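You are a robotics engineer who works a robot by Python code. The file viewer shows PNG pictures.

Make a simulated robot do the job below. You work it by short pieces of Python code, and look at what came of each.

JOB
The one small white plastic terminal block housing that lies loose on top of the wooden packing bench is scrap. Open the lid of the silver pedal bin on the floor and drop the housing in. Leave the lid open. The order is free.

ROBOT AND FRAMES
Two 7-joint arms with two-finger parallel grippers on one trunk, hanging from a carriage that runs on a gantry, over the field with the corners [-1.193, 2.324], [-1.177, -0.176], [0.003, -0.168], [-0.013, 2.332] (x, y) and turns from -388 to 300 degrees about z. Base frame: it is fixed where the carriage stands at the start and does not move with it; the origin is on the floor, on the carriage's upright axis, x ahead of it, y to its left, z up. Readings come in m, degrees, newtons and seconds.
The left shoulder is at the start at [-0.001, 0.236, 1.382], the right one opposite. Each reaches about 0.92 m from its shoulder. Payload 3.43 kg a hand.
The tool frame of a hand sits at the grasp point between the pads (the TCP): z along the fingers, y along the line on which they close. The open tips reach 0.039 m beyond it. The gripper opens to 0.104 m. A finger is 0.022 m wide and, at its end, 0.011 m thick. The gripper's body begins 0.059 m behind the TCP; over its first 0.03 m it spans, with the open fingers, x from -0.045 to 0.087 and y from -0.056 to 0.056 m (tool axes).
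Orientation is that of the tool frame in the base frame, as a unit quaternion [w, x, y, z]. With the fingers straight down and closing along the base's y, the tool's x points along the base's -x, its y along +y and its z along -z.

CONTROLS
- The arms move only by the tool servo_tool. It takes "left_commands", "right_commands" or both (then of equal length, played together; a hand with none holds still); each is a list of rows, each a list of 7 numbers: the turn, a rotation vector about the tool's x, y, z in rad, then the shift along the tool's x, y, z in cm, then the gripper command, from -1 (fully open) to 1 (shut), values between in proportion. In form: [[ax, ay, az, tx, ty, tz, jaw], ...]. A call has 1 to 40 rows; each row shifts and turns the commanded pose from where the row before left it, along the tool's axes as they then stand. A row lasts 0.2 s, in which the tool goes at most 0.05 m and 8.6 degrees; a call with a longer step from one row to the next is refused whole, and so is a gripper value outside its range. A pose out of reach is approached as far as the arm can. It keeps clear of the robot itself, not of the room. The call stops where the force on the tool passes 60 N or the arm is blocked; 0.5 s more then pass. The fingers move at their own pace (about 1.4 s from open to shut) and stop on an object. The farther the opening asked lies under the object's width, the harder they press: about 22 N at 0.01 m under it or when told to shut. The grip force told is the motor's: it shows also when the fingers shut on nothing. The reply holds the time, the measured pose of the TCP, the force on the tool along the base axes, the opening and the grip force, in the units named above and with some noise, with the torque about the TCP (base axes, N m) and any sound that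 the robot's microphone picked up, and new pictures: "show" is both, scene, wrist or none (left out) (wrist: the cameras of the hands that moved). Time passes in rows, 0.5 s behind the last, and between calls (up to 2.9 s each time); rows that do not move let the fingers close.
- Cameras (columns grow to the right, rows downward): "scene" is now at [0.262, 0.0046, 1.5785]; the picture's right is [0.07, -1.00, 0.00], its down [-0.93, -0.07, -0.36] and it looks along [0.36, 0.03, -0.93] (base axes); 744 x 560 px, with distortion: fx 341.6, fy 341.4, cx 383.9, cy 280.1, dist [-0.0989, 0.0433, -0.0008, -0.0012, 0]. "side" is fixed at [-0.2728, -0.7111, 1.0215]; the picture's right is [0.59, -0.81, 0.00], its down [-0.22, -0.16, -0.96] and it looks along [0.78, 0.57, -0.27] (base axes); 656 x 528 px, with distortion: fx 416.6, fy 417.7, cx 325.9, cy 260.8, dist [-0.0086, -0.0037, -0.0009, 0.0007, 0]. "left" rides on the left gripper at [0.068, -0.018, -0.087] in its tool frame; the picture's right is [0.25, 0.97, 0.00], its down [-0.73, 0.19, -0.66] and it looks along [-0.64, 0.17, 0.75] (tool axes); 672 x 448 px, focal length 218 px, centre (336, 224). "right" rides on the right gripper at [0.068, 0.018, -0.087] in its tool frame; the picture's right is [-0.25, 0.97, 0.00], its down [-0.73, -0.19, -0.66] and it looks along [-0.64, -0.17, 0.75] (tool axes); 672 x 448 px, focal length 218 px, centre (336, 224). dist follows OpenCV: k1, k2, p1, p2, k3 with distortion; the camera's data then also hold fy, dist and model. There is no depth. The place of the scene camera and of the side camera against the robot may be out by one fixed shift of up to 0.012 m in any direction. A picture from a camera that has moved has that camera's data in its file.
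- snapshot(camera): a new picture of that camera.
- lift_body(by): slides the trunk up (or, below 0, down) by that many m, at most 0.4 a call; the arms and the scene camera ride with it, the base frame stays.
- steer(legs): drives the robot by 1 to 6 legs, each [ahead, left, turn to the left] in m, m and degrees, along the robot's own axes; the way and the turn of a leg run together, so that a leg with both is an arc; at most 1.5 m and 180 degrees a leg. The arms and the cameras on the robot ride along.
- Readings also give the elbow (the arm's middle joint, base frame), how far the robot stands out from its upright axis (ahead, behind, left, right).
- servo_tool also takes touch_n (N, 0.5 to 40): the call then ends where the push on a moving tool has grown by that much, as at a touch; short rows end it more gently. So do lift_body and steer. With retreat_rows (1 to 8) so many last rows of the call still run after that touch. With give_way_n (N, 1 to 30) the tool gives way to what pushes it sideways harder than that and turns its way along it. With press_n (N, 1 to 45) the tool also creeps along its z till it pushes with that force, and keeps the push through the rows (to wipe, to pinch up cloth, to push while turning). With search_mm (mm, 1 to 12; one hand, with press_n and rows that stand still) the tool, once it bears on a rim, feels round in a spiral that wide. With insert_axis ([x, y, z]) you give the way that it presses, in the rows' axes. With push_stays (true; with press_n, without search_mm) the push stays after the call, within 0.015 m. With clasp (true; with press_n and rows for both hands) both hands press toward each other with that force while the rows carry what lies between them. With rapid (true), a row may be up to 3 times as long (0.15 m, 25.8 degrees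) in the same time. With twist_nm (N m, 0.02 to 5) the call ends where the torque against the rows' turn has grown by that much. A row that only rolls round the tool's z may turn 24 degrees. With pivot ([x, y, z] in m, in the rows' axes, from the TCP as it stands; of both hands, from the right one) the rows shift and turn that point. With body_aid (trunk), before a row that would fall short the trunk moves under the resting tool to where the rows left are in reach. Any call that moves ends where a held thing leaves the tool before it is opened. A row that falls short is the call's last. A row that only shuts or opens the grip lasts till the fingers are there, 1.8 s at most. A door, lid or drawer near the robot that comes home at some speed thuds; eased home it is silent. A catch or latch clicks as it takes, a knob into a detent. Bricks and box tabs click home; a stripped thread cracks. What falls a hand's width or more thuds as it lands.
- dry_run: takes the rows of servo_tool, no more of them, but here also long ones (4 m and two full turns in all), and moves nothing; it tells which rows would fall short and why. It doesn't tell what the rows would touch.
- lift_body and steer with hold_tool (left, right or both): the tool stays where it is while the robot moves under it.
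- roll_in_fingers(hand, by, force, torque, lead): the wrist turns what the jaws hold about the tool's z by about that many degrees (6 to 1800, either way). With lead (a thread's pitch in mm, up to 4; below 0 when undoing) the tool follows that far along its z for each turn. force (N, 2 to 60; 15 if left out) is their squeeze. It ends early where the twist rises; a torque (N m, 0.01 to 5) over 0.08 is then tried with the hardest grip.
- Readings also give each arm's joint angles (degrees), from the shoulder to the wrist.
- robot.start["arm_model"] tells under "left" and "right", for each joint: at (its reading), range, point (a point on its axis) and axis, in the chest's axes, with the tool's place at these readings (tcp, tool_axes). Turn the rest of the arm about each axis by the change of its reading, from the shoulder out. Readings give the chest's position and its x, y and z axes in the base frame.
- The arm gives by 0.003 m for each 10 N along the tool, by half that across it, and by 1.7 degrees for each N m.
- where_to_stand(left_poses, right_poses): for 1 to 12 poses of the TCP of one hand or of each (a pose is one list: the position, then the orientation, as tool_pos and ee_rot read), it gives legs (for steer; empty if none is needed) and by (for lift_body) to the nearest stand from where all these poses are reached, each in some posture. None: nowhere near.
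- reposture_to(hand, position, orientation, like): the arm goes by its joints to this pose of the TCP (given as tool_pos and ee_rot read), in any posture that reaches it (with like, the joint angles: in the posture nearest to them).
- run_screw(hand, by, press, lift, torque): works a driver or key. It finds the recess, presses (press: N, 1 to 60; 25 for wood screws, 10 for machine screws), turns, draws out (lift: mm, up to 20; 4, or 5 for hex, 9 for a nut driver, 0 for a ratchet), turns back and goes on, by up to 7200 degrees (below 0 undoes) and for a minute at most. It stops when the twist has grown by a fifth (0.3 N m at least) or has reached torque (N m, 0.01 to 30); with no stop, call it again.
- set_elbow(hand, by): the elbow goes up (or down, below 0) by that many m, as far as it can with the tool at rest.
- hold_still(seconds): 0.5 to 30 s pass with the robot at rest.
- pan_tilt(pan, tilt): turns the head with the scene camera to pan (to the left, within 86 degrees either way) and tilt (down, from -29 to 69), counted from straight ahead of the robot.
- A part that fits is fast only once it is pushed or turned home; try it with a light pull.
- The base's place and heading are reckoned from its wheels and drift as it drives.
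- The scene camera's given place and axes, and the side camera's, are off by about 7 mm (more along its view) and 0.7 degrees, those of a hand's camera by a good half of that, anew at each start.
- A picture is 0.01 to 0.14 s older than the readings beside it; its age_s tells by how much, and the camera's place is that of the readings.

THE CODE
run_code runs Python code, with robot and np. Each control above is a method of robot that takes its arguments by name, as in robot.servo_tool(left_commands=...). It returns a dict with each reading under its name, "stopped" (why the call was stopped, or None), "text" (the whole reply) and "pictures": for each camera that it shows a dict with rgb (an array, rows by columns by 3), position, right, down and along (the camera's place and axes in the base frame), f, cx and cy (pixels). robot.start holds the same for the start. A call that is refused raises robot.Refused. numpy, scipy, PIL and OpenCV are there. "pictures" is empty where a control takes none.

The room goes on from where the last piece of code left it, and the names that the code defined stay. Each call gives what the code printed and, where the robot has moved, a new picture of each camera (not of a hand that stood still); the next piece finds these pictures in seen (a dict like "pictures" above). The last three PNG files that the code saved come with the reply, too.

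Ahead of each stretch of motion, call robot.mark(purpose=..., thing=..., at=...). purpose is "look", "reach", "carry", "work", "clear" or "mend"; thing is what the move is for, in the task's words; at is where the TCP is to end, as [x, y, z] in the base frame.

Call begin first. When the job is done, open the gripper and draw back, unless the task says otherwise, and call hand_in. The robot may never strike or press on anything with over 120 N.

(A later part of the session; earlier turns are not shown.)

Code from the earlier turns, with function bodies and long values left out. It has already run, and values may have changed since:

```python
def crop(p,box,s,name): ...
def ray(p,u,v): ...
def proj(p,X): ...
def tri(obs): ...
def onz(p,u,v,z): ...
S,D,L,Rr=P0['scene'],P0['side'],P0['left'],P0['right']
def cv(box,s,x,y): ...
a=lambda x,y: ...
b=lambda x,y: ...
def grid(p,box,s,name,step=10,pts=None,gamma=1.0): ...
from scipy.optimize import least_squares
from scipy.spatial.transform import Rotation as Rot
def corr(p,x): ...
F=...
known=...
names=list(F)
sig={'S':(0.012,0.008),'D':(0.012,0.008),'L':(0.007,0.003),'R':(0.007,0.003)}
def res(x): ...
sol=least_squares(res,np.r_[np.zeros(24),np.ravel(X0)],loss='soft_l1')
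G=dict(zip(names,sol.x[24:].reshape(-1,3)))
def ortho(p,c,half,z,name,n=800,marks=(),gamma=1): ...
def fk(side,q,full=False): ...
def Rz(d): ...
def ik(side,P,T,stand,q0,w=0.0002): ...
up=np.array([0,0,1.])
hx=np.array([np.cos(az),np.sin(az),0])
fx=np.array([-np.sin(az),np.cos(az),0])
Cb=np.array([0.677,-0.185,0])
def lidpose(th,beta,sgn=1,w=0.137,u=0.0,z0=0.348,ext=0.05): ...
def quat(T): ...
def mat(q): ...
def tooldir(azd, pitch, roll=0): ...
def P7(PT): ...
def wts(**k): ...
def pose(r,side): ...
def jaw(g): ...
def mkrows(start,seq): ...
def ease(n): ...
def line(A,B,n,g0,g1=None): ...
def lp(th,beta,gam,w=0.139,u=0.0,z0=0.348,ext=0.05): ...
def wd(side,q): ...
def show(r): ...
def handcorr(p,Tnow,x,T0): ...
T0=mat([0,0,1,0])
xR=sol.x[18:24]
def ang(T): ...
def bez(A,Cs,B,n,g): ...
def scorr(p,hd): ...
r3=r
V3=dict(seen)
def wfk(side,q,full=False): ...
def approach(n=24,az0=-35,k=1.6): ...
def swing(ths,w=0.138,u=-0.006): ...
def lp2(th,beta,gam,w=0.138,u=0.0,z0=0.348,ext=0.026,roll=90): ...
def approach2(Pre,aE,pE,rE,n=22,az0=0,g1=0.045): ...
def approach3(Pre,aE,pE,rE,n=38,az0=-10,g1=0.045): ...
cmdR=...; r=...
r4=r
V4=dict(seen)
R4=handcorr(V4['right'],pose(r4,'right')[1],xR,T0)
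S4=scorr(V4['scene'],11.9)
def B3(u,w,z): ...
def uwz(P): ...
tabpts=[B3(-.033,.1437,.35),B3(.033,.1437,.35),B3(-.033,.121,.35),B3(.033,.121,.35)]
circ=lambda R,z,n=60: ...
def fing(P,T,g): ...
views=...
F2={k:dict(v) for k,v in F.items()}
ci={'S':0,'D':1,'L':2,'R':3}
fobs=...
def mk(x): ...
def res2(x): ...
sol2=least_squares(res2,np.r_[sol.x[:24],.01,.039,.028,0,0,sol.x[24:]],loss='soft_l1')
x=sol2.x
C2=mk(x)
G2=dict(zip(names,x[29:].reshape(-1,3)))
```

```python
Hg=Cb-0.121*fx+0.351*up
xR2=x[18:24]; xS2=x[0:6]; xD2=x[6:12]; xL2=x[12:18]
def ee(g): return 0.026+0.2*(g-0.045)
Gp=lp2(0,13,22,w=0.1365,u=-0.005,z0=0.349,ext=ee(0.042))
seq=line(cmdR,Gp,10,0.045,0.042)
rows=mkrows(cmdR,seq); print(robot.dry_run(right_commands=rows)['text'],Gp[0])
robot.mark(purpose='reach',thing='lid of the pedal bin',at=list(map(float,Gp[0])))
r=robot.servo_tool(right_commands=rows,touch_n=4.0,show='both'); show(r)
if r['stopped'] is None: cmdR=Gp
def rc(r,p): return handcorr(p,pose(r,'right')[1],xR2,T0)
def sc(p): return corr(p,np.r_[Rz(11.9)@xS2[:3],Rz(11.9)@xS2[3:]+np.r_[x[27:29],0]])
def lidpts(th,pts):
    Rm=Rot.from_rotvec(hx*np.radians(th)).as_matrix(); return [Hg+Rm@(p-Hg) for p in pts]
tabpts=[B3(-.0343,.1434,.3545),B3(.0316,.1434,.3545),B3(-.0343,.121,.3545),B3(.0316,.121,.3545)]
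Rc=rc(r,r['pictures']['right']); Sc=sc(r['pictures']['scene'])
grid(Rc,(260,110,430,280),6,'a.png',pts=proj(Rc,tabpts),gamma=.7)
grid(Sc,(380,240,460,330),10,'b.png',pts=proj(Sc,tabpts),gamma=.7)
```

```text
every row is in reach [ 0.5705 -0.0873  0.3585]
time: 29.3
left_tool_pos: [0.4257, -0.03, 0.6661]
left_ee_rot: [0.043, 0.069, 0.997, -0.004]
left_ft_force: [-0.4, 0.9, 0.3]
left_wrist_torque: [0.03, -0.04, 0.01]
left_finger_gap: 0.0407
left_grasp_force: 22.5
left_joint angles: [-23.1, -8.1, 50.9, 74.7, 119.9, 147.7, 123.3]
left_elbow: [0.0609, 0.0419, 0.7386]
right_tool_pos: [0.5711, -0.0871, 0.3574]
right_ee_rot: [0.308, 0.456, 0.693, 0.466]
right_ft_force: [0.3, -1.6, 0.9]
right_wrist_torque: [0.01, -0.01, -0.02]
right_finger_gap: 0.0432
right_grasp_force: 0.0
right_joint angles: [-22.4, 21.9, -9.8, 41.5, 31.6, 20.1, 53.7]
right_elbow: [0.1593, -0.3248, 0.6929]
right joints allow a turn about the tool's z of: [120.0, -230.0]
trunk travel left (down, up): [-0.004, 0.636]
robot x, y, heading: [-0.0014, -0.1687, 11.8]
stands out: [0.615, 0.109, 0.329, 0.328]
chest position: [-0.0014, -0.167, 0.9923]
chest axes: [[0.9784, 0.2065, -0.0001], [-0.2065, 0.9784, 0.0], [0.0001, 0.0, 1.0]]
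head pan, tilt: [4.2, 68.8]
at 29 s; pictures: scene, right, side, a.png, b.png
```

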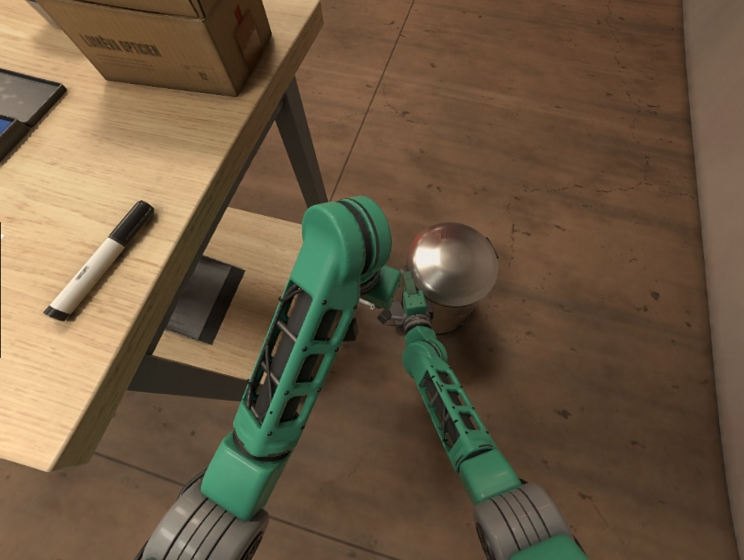

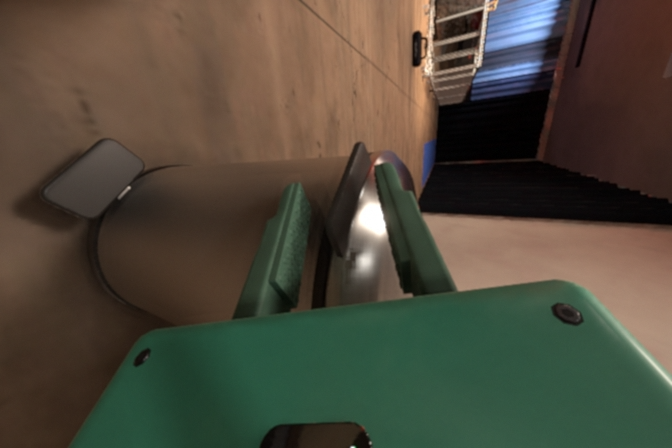

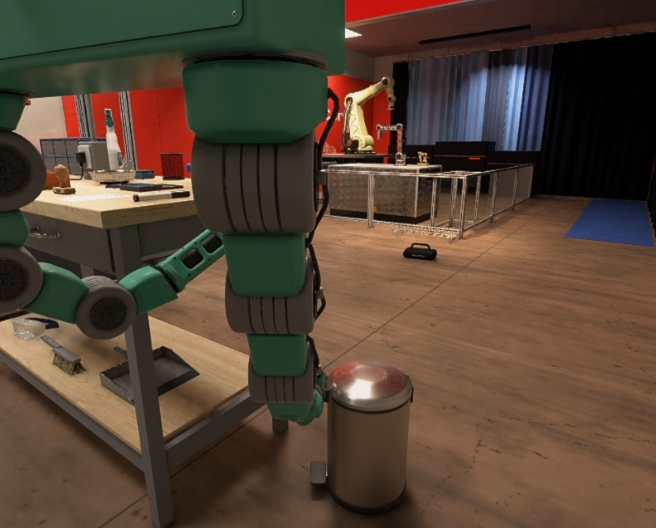

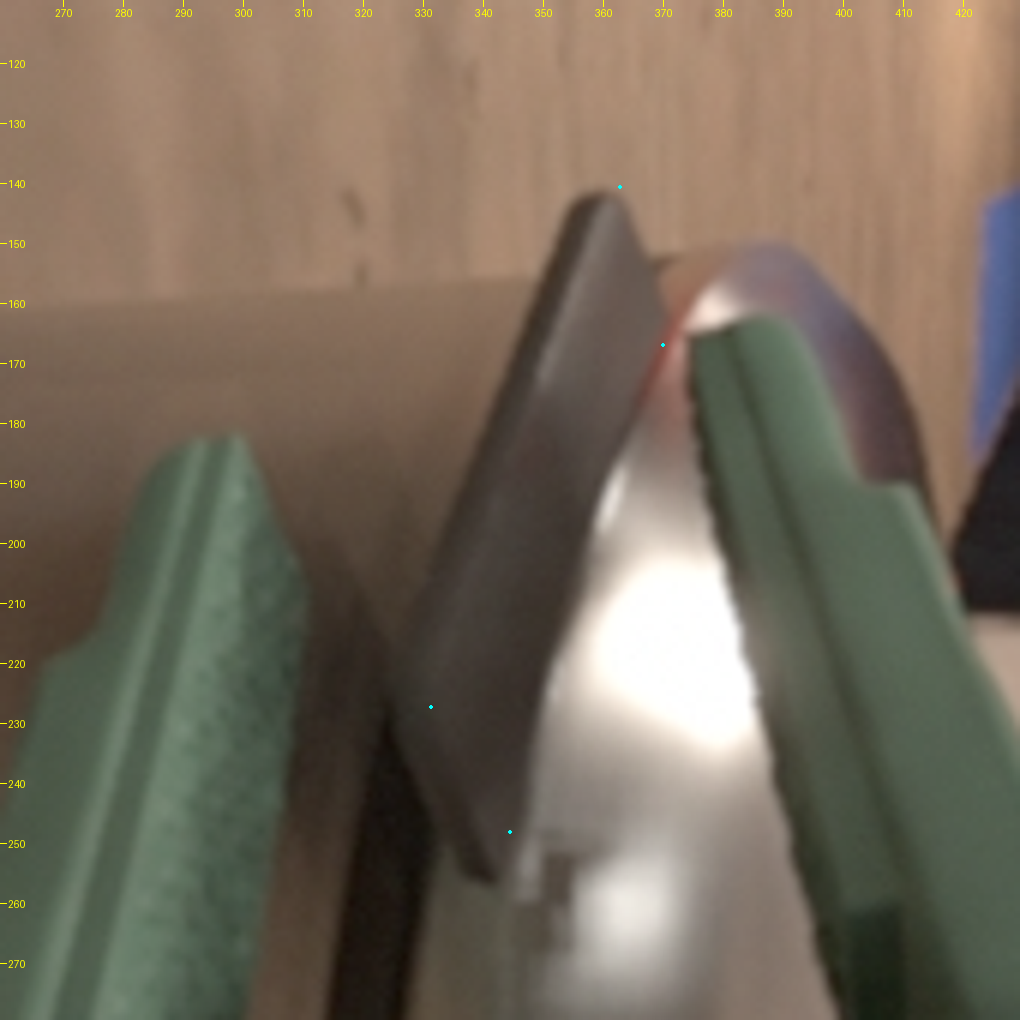

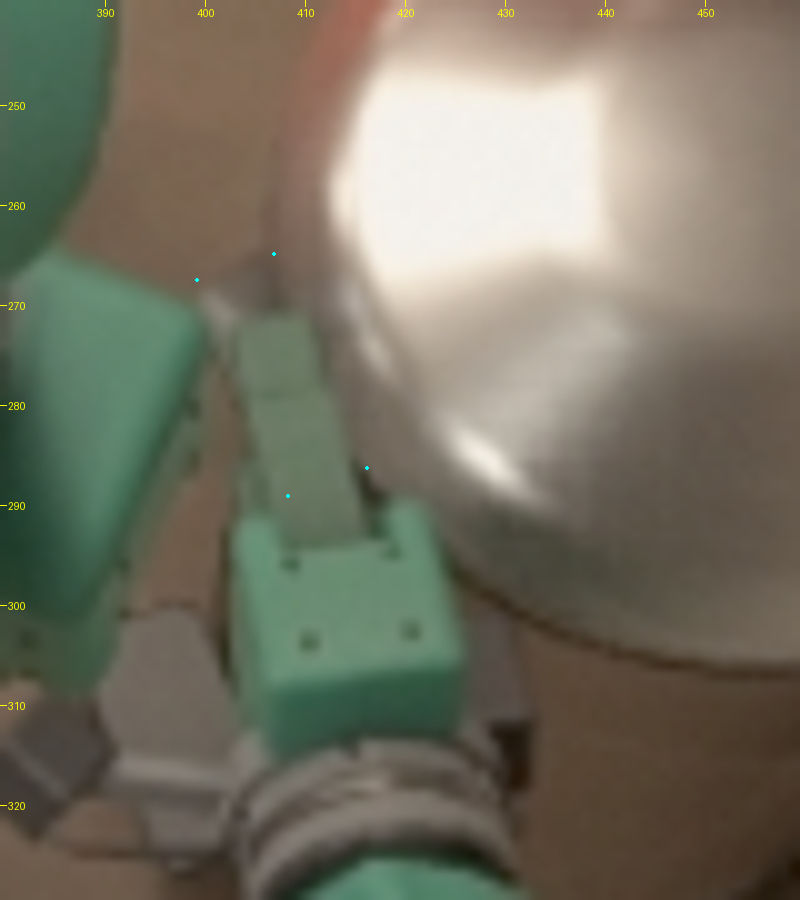

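```python
def arc(t,dw=0.0):
    s=min(1,max(0,t)/30); gam=22*(1-s); g=0.012+0.030*(1-s)
    P,T=lp2(t,13+8*s,gam,w=0.1365+0.0015*s+dw,u=-0.005+0.007*s,z0=0.349+0.0037*s,ext=max(ee(g),0.020))
    return P,T,g
print(robot.dry_run(right_commands=mkrows(cmdR,[arc(t) for t in np.arange(3,109,3)]))['text'])
robot.mark(purpose='work',thing='lid of the pedal bin',at=list(map(float,arc(36)[0])))
seq=[arc(t) for t in np.arange(1,9.1,1)]
r=robot.servo_tool(right_commands=mkrows(cmdR,seq),touch_n=7.0)
print(r['stopped'],r['right_tool_pos'],r['right_ft_force'],r['right_finger_gap'])
if r['stopped'] is None and np.linalg.norm(r['right_ft_force'])<6:
    cmdR=seq[-1][:2]
    seq=[arc(9+27*s) for s in ease(11)]
    r=robot.servo_tool(right_commands=mkrows(cmdR,seq),show='both'); cmdR=seq[-1][:2]; th=36
    show(r)
    Rc=rc(r,r['pictures']['right']); Sc=sc(r['pictures']['scene'])
    grid(Rc,(260,110,430,280),6,'a.png',pts=proj(Rc,lidpts(th-1,tabpts)),gamma=.7)
    grid(Sc,(380,190,520,340),7,'b.png',pts=proj(Sc,lidpts(th-1,tabpts+circ(.1255,.352))),gamma=.7)
```

```text
every row is in reach
None [0.5738, -0.0875, 0.3957] [-0.7, 0.1, -1.3] 0.0344
time: 34.4
left_tool_pos: [0.4256, -0.0302, 0.6661]
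left_ee_rot: [0.043, 0.069, 0.997, -0.004]
left_ft_force: [0.5, -1.3, -0.1]
left_wrist_torque: [0.0, -0.03, -0.01]
left_finger_gap: 0.0407
left_grasp_force: 21.7
left_joint angles: [-23.1, -8.1, 50.9, 74.7, 119.9, 147.7, 123.3]
left_elbow: [0.0609, 0.0419, 0.7386]
right_tool_pos: [0.6077, -0.1185, 0.5073]
right_ee_rot: [0.2, 0.617, 0.474, 0.596]
right_ft_force: [0.7, 0.3, -1.0]
right_wrist_torque: [-0.01, 0.01, 0.01]
right_finger_gap: 0.0119
right_grasp_force: 0.4
right_joint angles: [-18.3, -1.6, 12.0, 66.0, 80.8, 12.7, 39.4]
right_elbow: [0.1012, -0.3674, 0.6759]
right joints allow a turn about the tool's z of: [140.0, -260.0]
trunk travel left (down, up): [-0.004, 0.636]
robot x, y, heading: [-0.0014, -0.1687, 11.8]
stands out: [0.632, 0.109, 0.329, 0.326]
chest position: [-0.0015, -0.1672, 0.9923]
chest axes: [[0.9784, 0.2065, -0.0002], [-0.2065, 0.9784, -0.0001], [0.0001, 0.0001, 1.0]]
head pan, tilt: [4.2, 68.8]
at 34 s; pictures: scene, right, side, a.png, b.png
```

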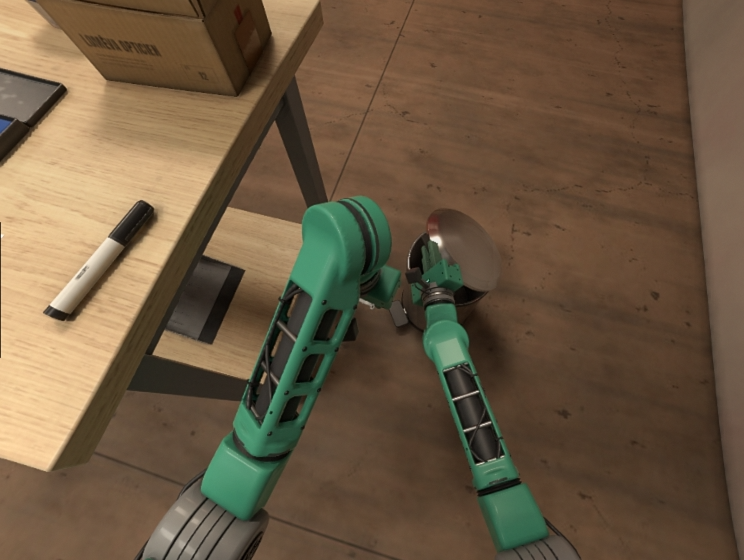

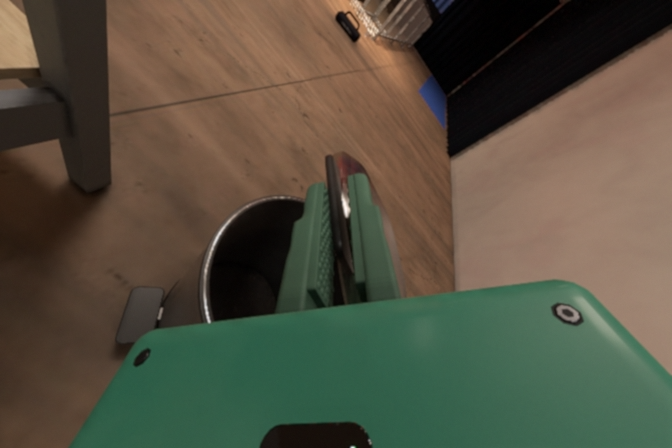

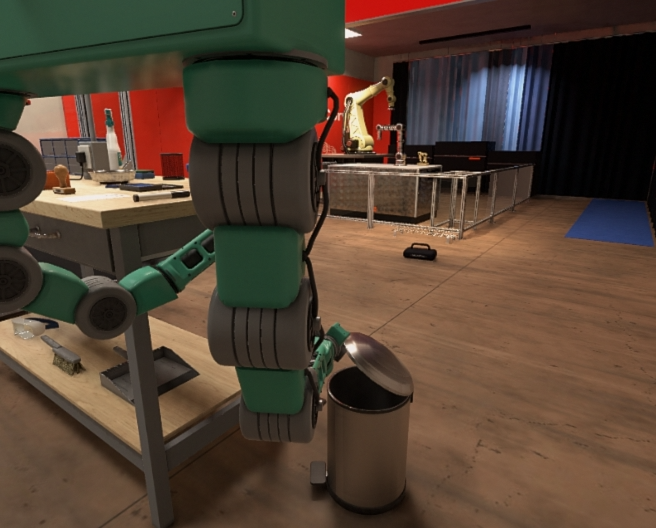

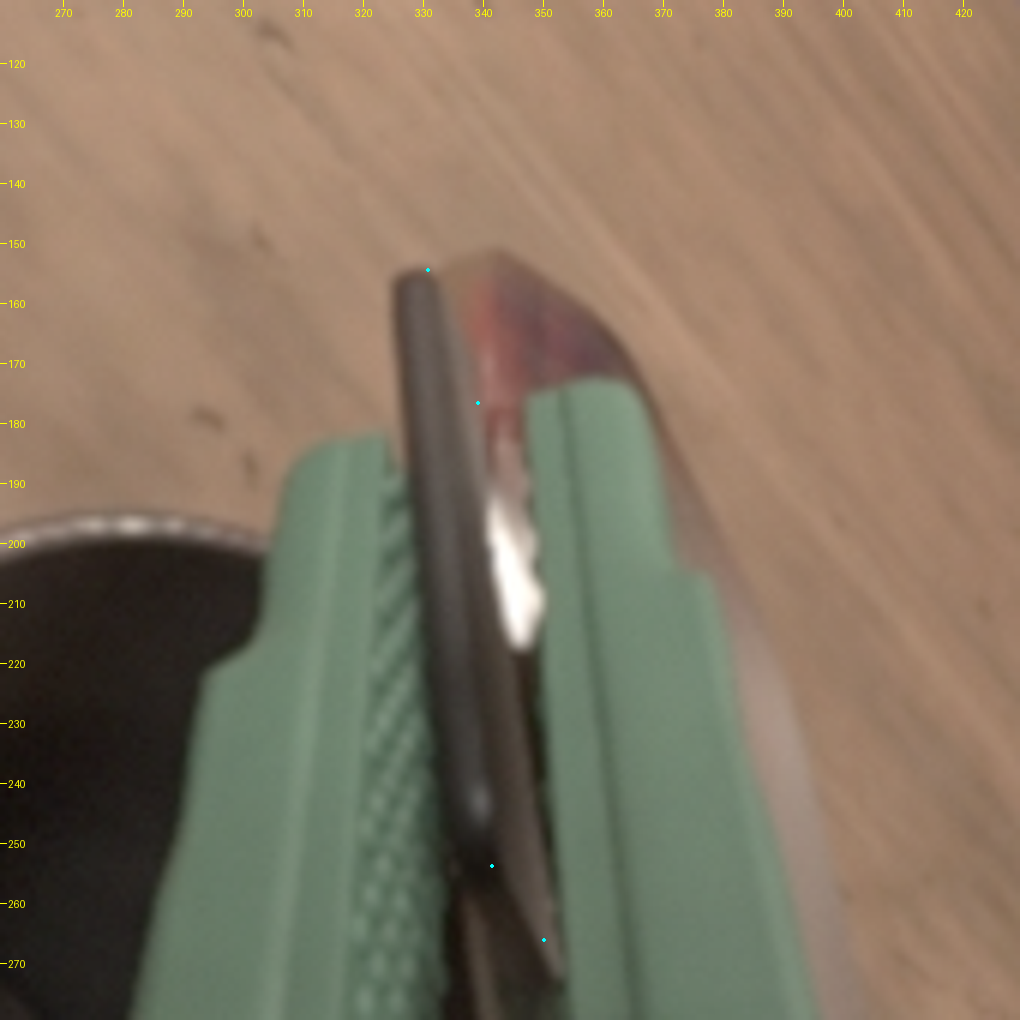

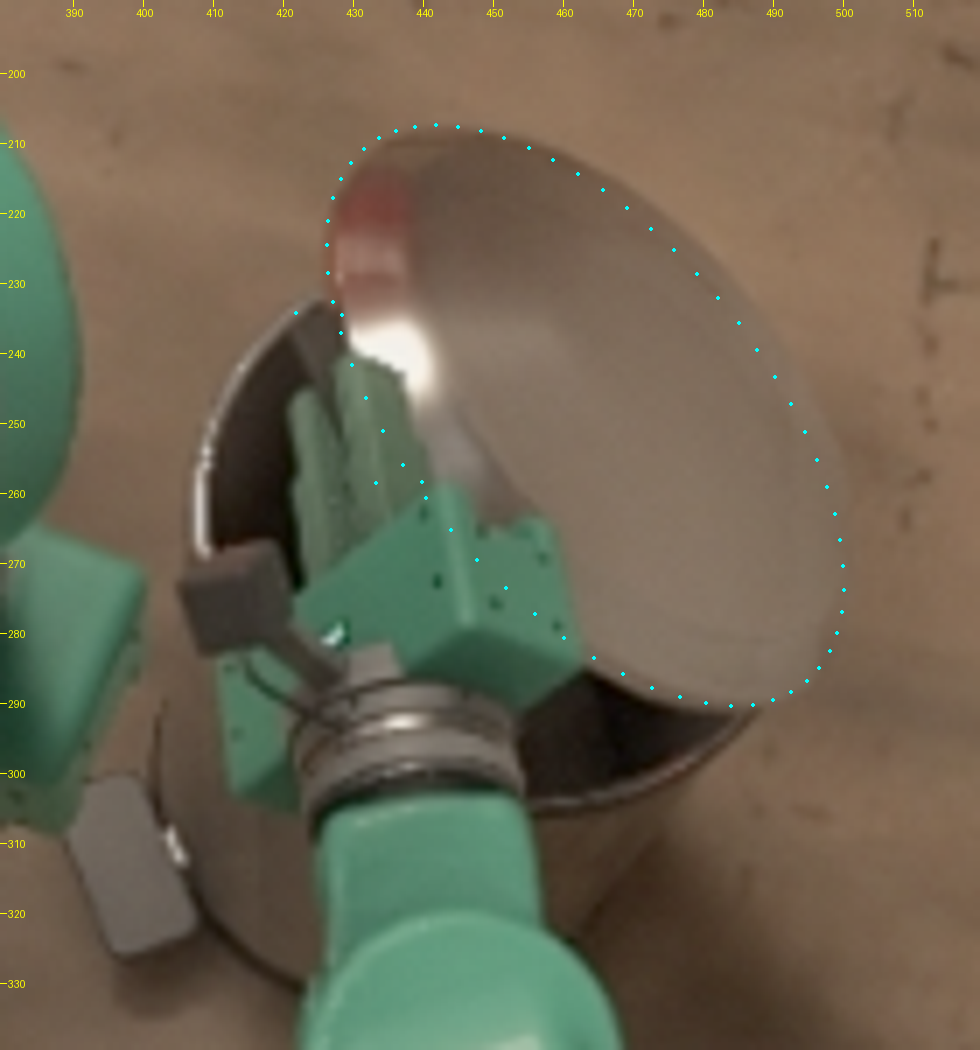

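```python
seq=[arc(36+42*s) for s in ease(16)]
d=robot.dry_run(right_commands=mkrows(cmdR,seq+[arc(t) for t in np.arange(81,112,3)]))['text']; print(d)
if 'every row' in d:
    robot.mark(purpose='work',thing='lid of the pedal bin',at=list(map(float,arc(93)[0])))
    r=robot.servo_tool(right_commands=mkrows(cmdR,seq)); cmdR=seq[-1][:2]; th=78
    print(r['stopped'],r['right_tool_pos'],cmdR[0],r['right_ft_force'],r['right_finger_gap'],r['right_joint angles'])
    if r['stopped'] is None and np.linalg.norm(r['right_ft_force'])<4 and np.linalg.norm(cmdR[0]-r['right_tool_pos'])<0.004:
        seq=[arc(t) for t in np.arange(79,93.1,1)]
        r=robot.servo_tool(right_commands=mkrows(cmdR,seq),touch_n=3.0,show='both'); show(r)
        if r['stopped'] is None: cmdR=seq[-1][:2]
def thnow(r):
    P=np.array(r['right_tool_pos']); ts=np.arange(0,125,.1); ds=[np.linalg.norm(arc(t)[0]-P) for t in ts]; return ts[np.argmin(ds)],min(ds)
th,dd=thnow(r); print(th,dd)
if r['pictures']:
    Rc=rc(r,r['pictures']['right']); Sc=sc(r['pictures']['scene'])
    grid(Rc,(260,110,430,280),6,'a.png',pts=proj(Rc,lidpts(th-1,tabpts)),gamma=.7)
    grid(Sc,(380,150,560,340),5,'b.png',pts=proj(Sc,lidpts(th-1,tabpts+circ(.1255,.352))),gamma=.7)
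```

```text
every row is in reach
None [0.7041, -0.248, 0.6119] [ 0.7034 -0.2491  0.6117] [0.0, -0.3, 0.1] 0.0116 [6.8, -11.7, 84.4, 2.4, 81.9, -30.2, 92.3]
time: 41.9
left_tool_pos: [0.4261, -0.0301, 0.6662]
left_ee_rot: [0.044, 0.069, 0.997, -0.004]
left_ft_force: [-0.1, 0.3, -0.5]
left_wrist_torque: [-0.01, 0.01, -0.02]
left_finger_gap: 0.0407
left_grasp_force: 22.0
left_joint angles: [-23.1, -9.4, 54.7, 72.4, 119.6, 148.2, 123.0]
left_elbow: [0.0604, 0.0411, 0.7387]
right_tool_pos: [0.7444, -0.3045, 0.6173]
right_ee_rot: [-0.196, 0.786, 0.241, 0.534]
right_ft_force: [0.6, -0.5, 1.9]
right_wrist_torque: [0.02, -0.02, 0.01]
right_finger_gap: 0.0116
right_grasp_force: 0.1
right_joint angles: [14.8, 3.1, 64.5, 12.3, 81.7, -46.5, 114.6]
right_elbow: [0.2217, -0.4048, 0.7962]
right joints allow a turn about the tool's z of: [60.0, -300.0]
trunk travel left (down, up): [-0.004, 0.636]
robot x, y, heading: [-0.0014, -0.1687, 11.8]
stands out: [0.73, 0.112, 0.329, 0.437]
chest position: [-0.001, -0.1662, 0.9838]
chest axes: [[0.9784, 0.2066, 0.0002], [-0.2066, 0.9784, -0.0001], [-0.0002, 0.0001, 1.0]]
head pan, tilt: [4.2, 68.8]
92.9 0.0006127816331559362
at 42 s; pictures: scene, right, side, a.png, b.png
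```

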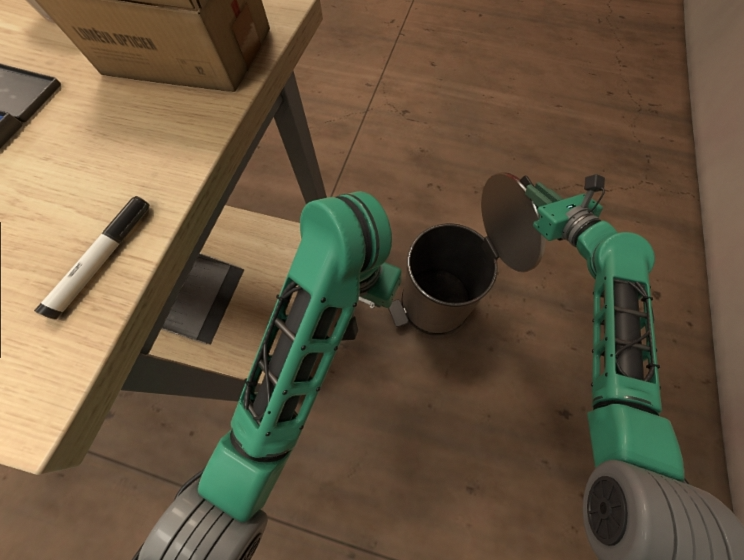

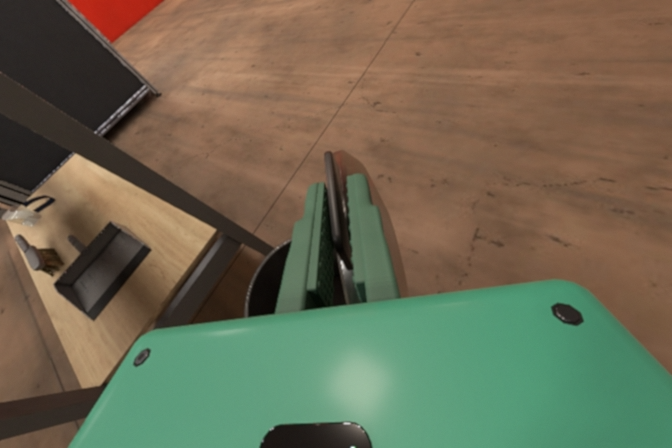

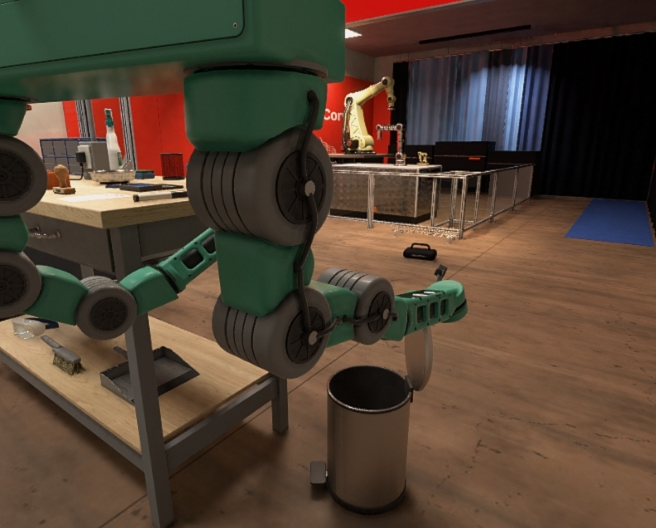

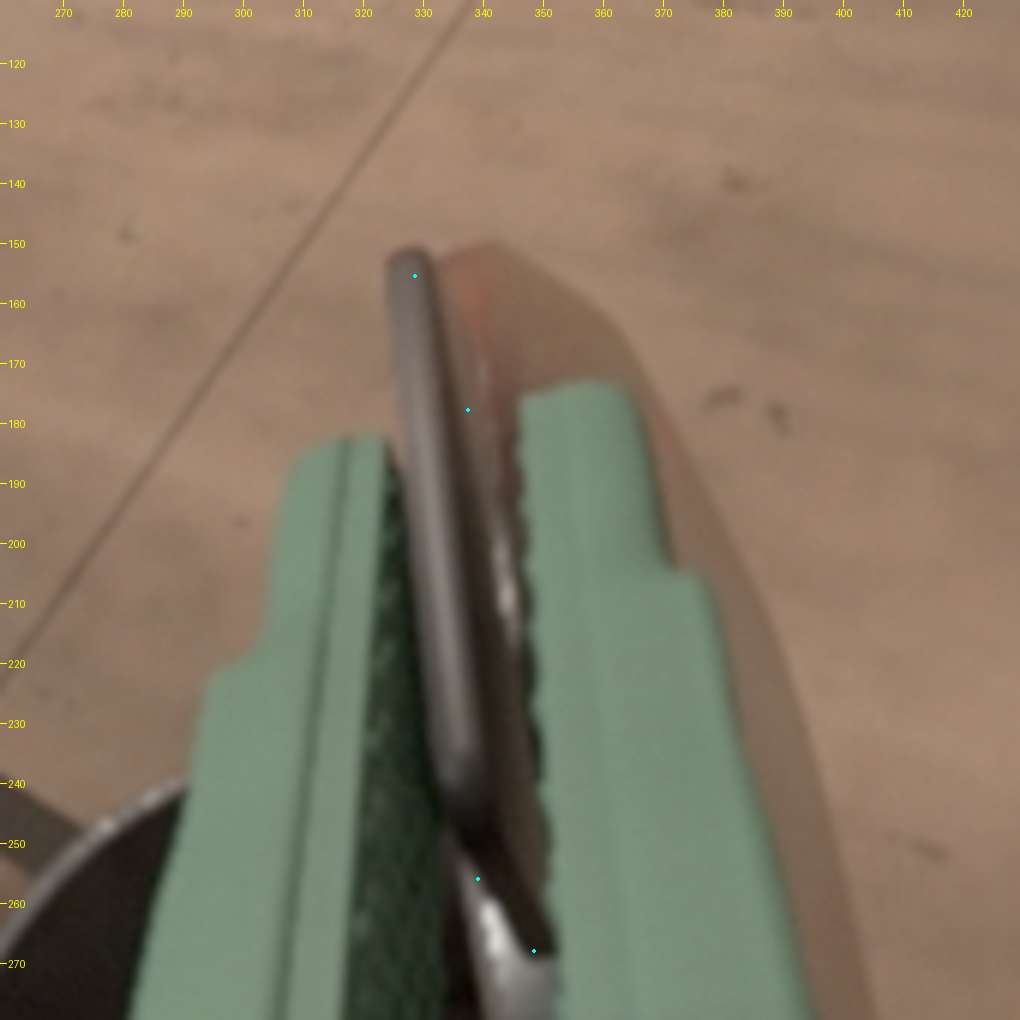

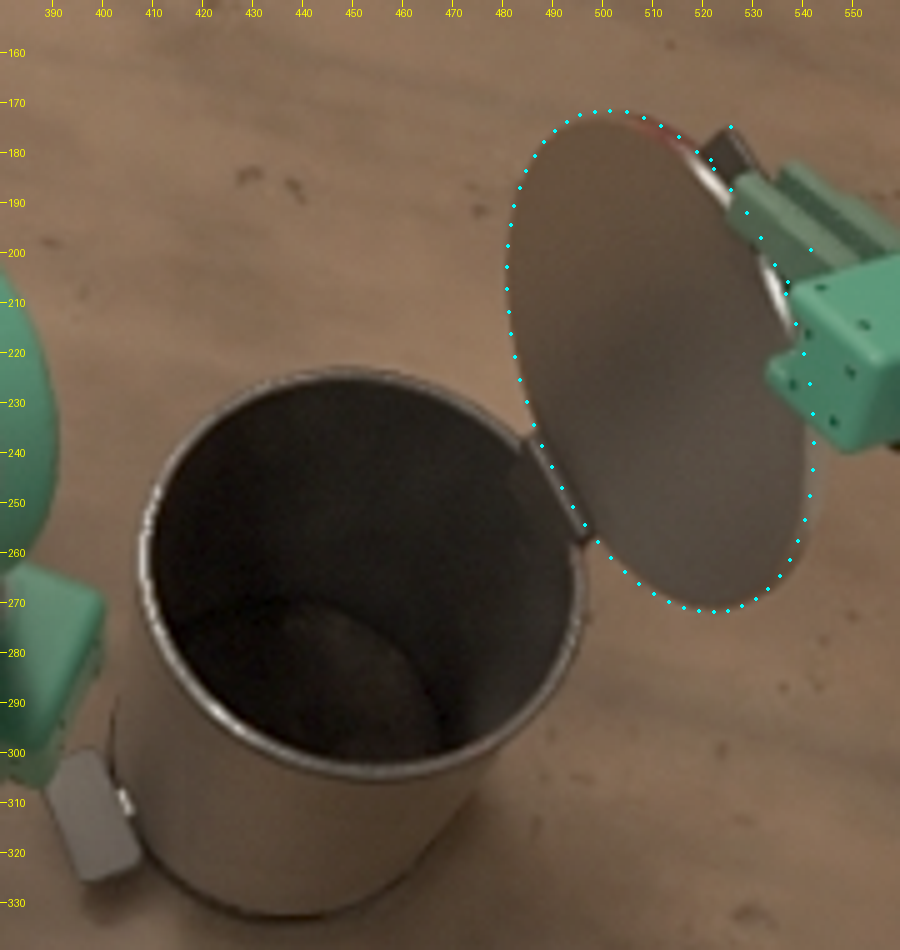

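```python
seq=[arc(t,dw=0.0025*min(1,(t-93)/3)) for t in np.arange(94,110.1,1)]
d=robot.dry_run(right_commands=mkrows(cmdR,seq))['text']; print(d)
robot.mark(purpose='work',thing='lid of the pedal bin',at=list(map(float,arc(103,0.0025)[0])))
r=robot.servo_tool(right_commands=mkrows(cmdR,seq),touch_n=3.0,show='both'); show(r)
th,dd=thnow(r); print(th,dd)
cmdR=seq[-1][:2] if r['stopped'] is None else arc(th,0.0025)[:2]
Rc=rc(r,r['pictures']['right']); Sc=sc(r['pictures']['scene'])
grid(Rc,(260,110,430,280),6,'a.png',pts=proj(Rc,lidpts(th-1,tabpts)),gamma=.7)
grid(Sc,(380,150,580,340),5,'b.png',pts=proj(Sc,lidpts(th-1,tabpts+circ(.1255,.352))),gamma=.7)
```

```text
every row is in reach
time: 43.0
left_tool_pos: [0.4266, -0.0309, 0.6629]
left_ee_rot: [0.044, 0.069, 0.997, -0.004]
left_ft_force: [-0.4, -0.1, -0.6]
left_wrist_torque: [0.0, -0.01, -0.01]
left_finger_gap: 0.0407
left_grasp_force: 21.4
left_joint angles: [-23.1, -9.3, 54.3, 72.6, 119.9, 147.7, 123.3]
left_elbow: [0.063, 0.0427, 0.736]
right_tool_pos: [0.748, -0.3077, 0.616]
right_ee_rot: [-0.206, 0.79, 0.236, 0.527]
right_ft_force: [0.1, -0.9, 2.3]
right_wrist_torque: [0.06, -0.02, -0.01]
right_finger_gap: 0.0116
right_grasp_force: 0.1
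right_joint angles: [15.5, 5.0, 61.4, 13.9, 81.8, -48.5, 116.8]
right_elbow: [0.2252, -0.4102, 0.7913]
right joints allow a turn about the tool's z of: [60.0, -300.0]
trunk travel left (down, up): [0.002, 0.642]
robot x, y, heading: [-0.0014, -0.1687, 11.8]
stands out: [0.732, 0.112, 0.329, 0.445]
chest position: [-0.0009, -0.1664, 0.9838]
chest axes: [[0.9784, 0.2065, 0.0002], [-0.2065, 0.9784, -0.0003], [-0.0002, 0.0003, 1.0]]
head pan, tilt: [4.2, 68.8]
stopped in row 3 (right hand): the force on the tool changed by as much as was asked; the commanded pose now lies on the row's line, as far along as the tool got
93.9 0.0013315008794866432
at 43 s; pictures: scene, right, side, a.png, b.png
```

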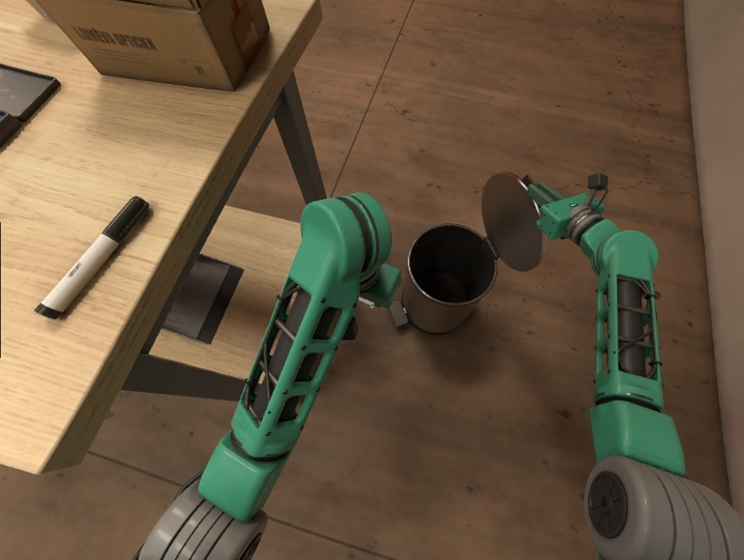

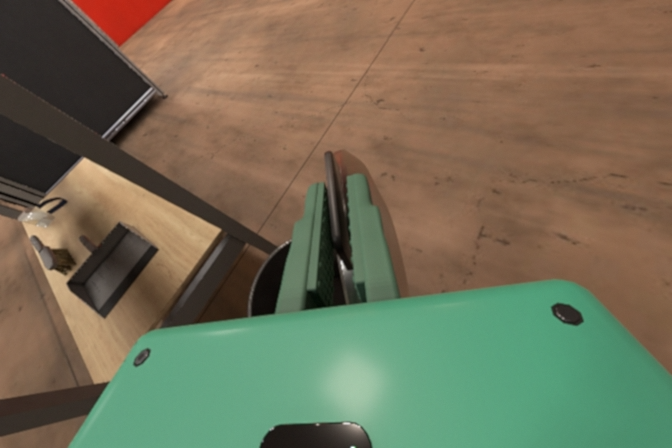

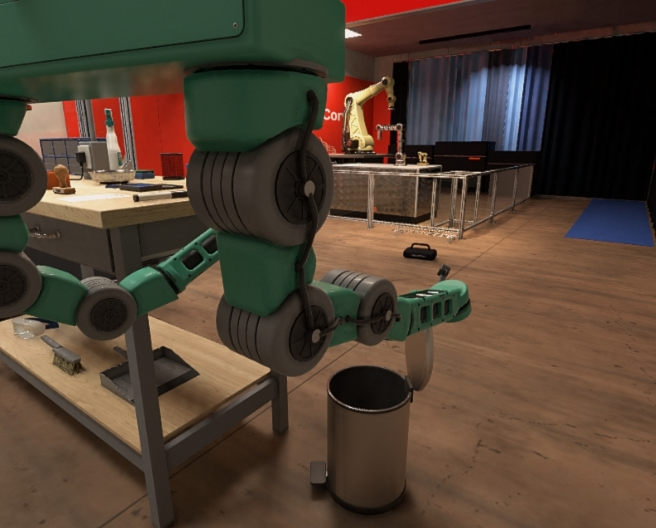

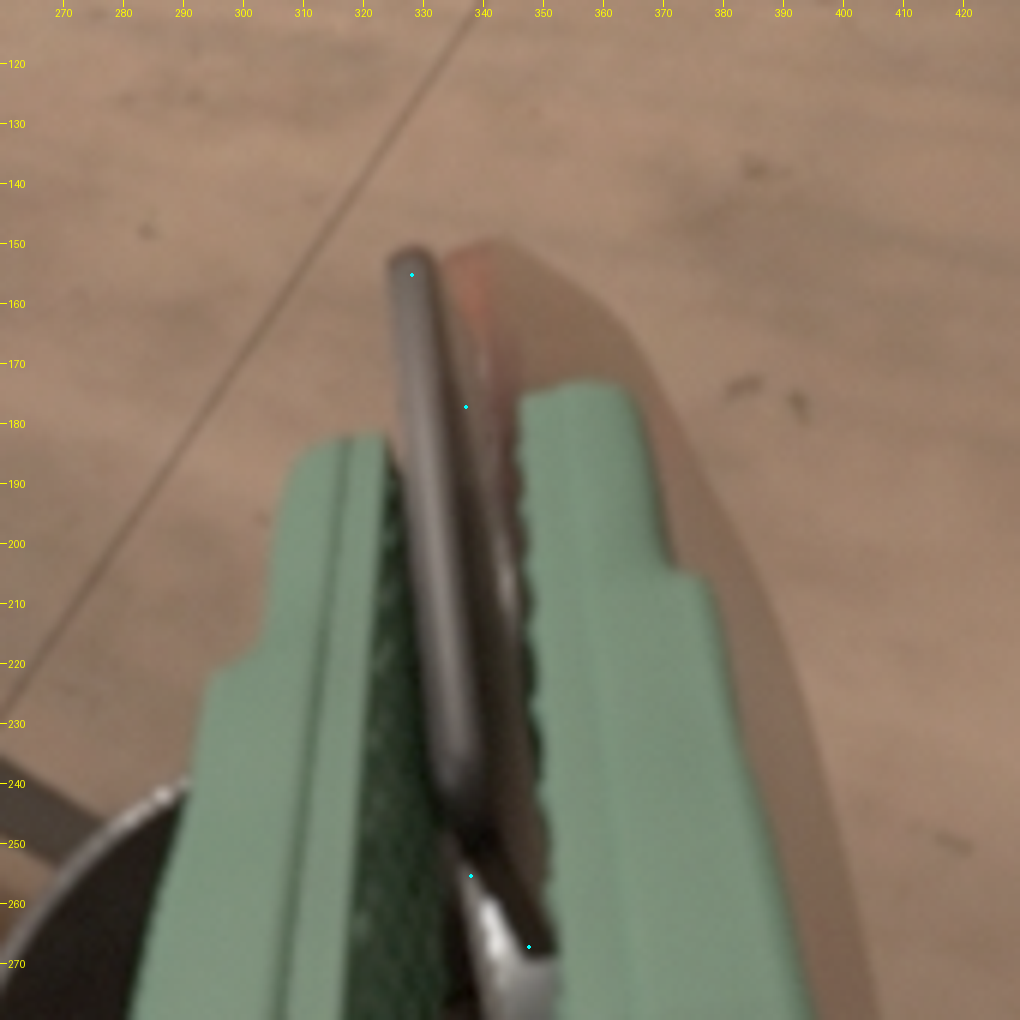

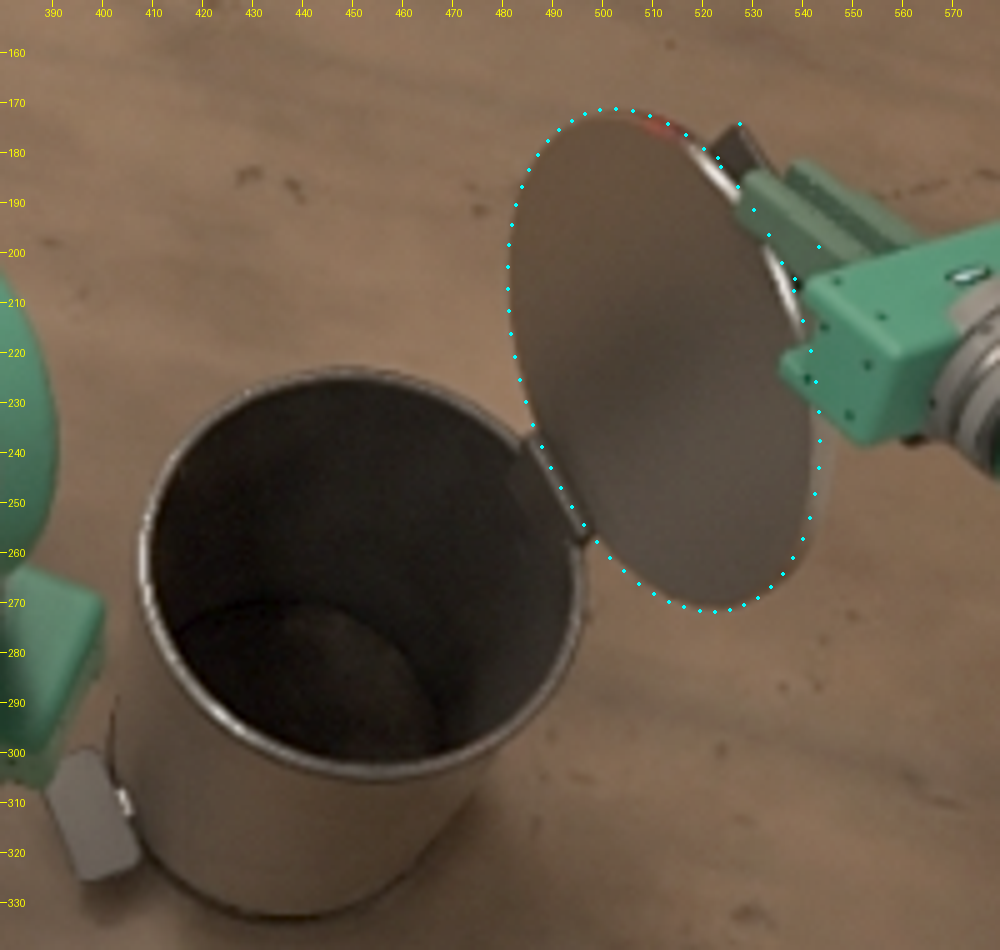

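```python
cmdR=(np.array(r['right_tool_pos']),arc(93.9)[1])
seq=[arc(t,dw=0.0035) for t in np.arange(94.3,110.1,1)]
d=robot.dry_run(right_commands=mkrows(cmdR,seq))['text']; print(d)
robot.mark(purpose='work',thing='lid of the pedal bin',at=list(map(float,arc(103,0.0035)[0])))
r=robot.servo_tool(right_commands=mkrows(cmdR,seq),touch_n=3.0,show='both'); show(r)
th,dd=thnow(r); print(th,dd,'force along swing',np.array(r['right_ft_force'])@-fx)
Rc=rc(r,r['pictures']['right']); Sc=sc(r['pictures']['scene'])
grid(Rc,(260,110,430,280),6,'a.png',pts=proj(Rc,lidpts(th-1,tabpts)),gamma=.7)
grid(Sc,(380,150,580,340),5,'b.png',pts=proj(Sc,lidpts(th-1,tabpts+circ(.1255,.352))),gamma=.7)
```

```text
every row is in reach
time: 44.4
left_tool_pos: [0.4253, -0.0298, 0.6638]
left_ee_rot: [0.043, 0.069, 0.997, -0.003]
left_ft_force: [1.0, 1.1, -0.4]
left_wrist_torque: [-0.01, -0.01, 0.01]
left_finger_gap: 0.0407
left_grasp_force: 21.8
left_joint angles: [-23.1, -9.2, 53.5, 72.9, 120.5, 147.0, 123.9]
left_elbow: [0.0625, 0.0417, 0.7396]
right_tool_pos: [0.753, -0.316, 0.6157]
right_ee_rot: [-0.225, 0.793, 0.227, 0.519]
right_ft_force: [0.8, 0.6, 0.9]
right_wrist_torque: [0.01, 0.02, 0.04]
right_finger_gap: 0.012
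right_grasp_force: 0.6
right_joint angles: [16.7, 8.6, 55.6, 16.5, 82.6, -51.3, 119.6]
right_elbow: [0.2331, -0.4127, 0.7933]
right joints allow a turn about the tool's z of: [60.0, -300.0]
trunk travel left (down, up): [0.003, 0.643]
robot x, y, heading: [-0.0014, -0.1687, 11.8]
stands out: [0.735, 0.112, 0.329, 0.458]
chest position: [-0.0004, -0.1666, 0.9879]
chest axes: [[0.9785, 0.2065, -0.0001], [-0.2065, 0.9785, 0.0002], [0.0001, -0.0002, 1.0]]
head pan, tilt: [4.2, 68.8]
stopped in row 5 (right hand): the force on the tool changed by as much as was asked; the commanded pose now lies on the row's line, as far along as the tool got
96.0 0.0004090764964931425 force along swing -0.009946426309733773
at 44 s; pictures: scene, right, side, a.png, b.png
```

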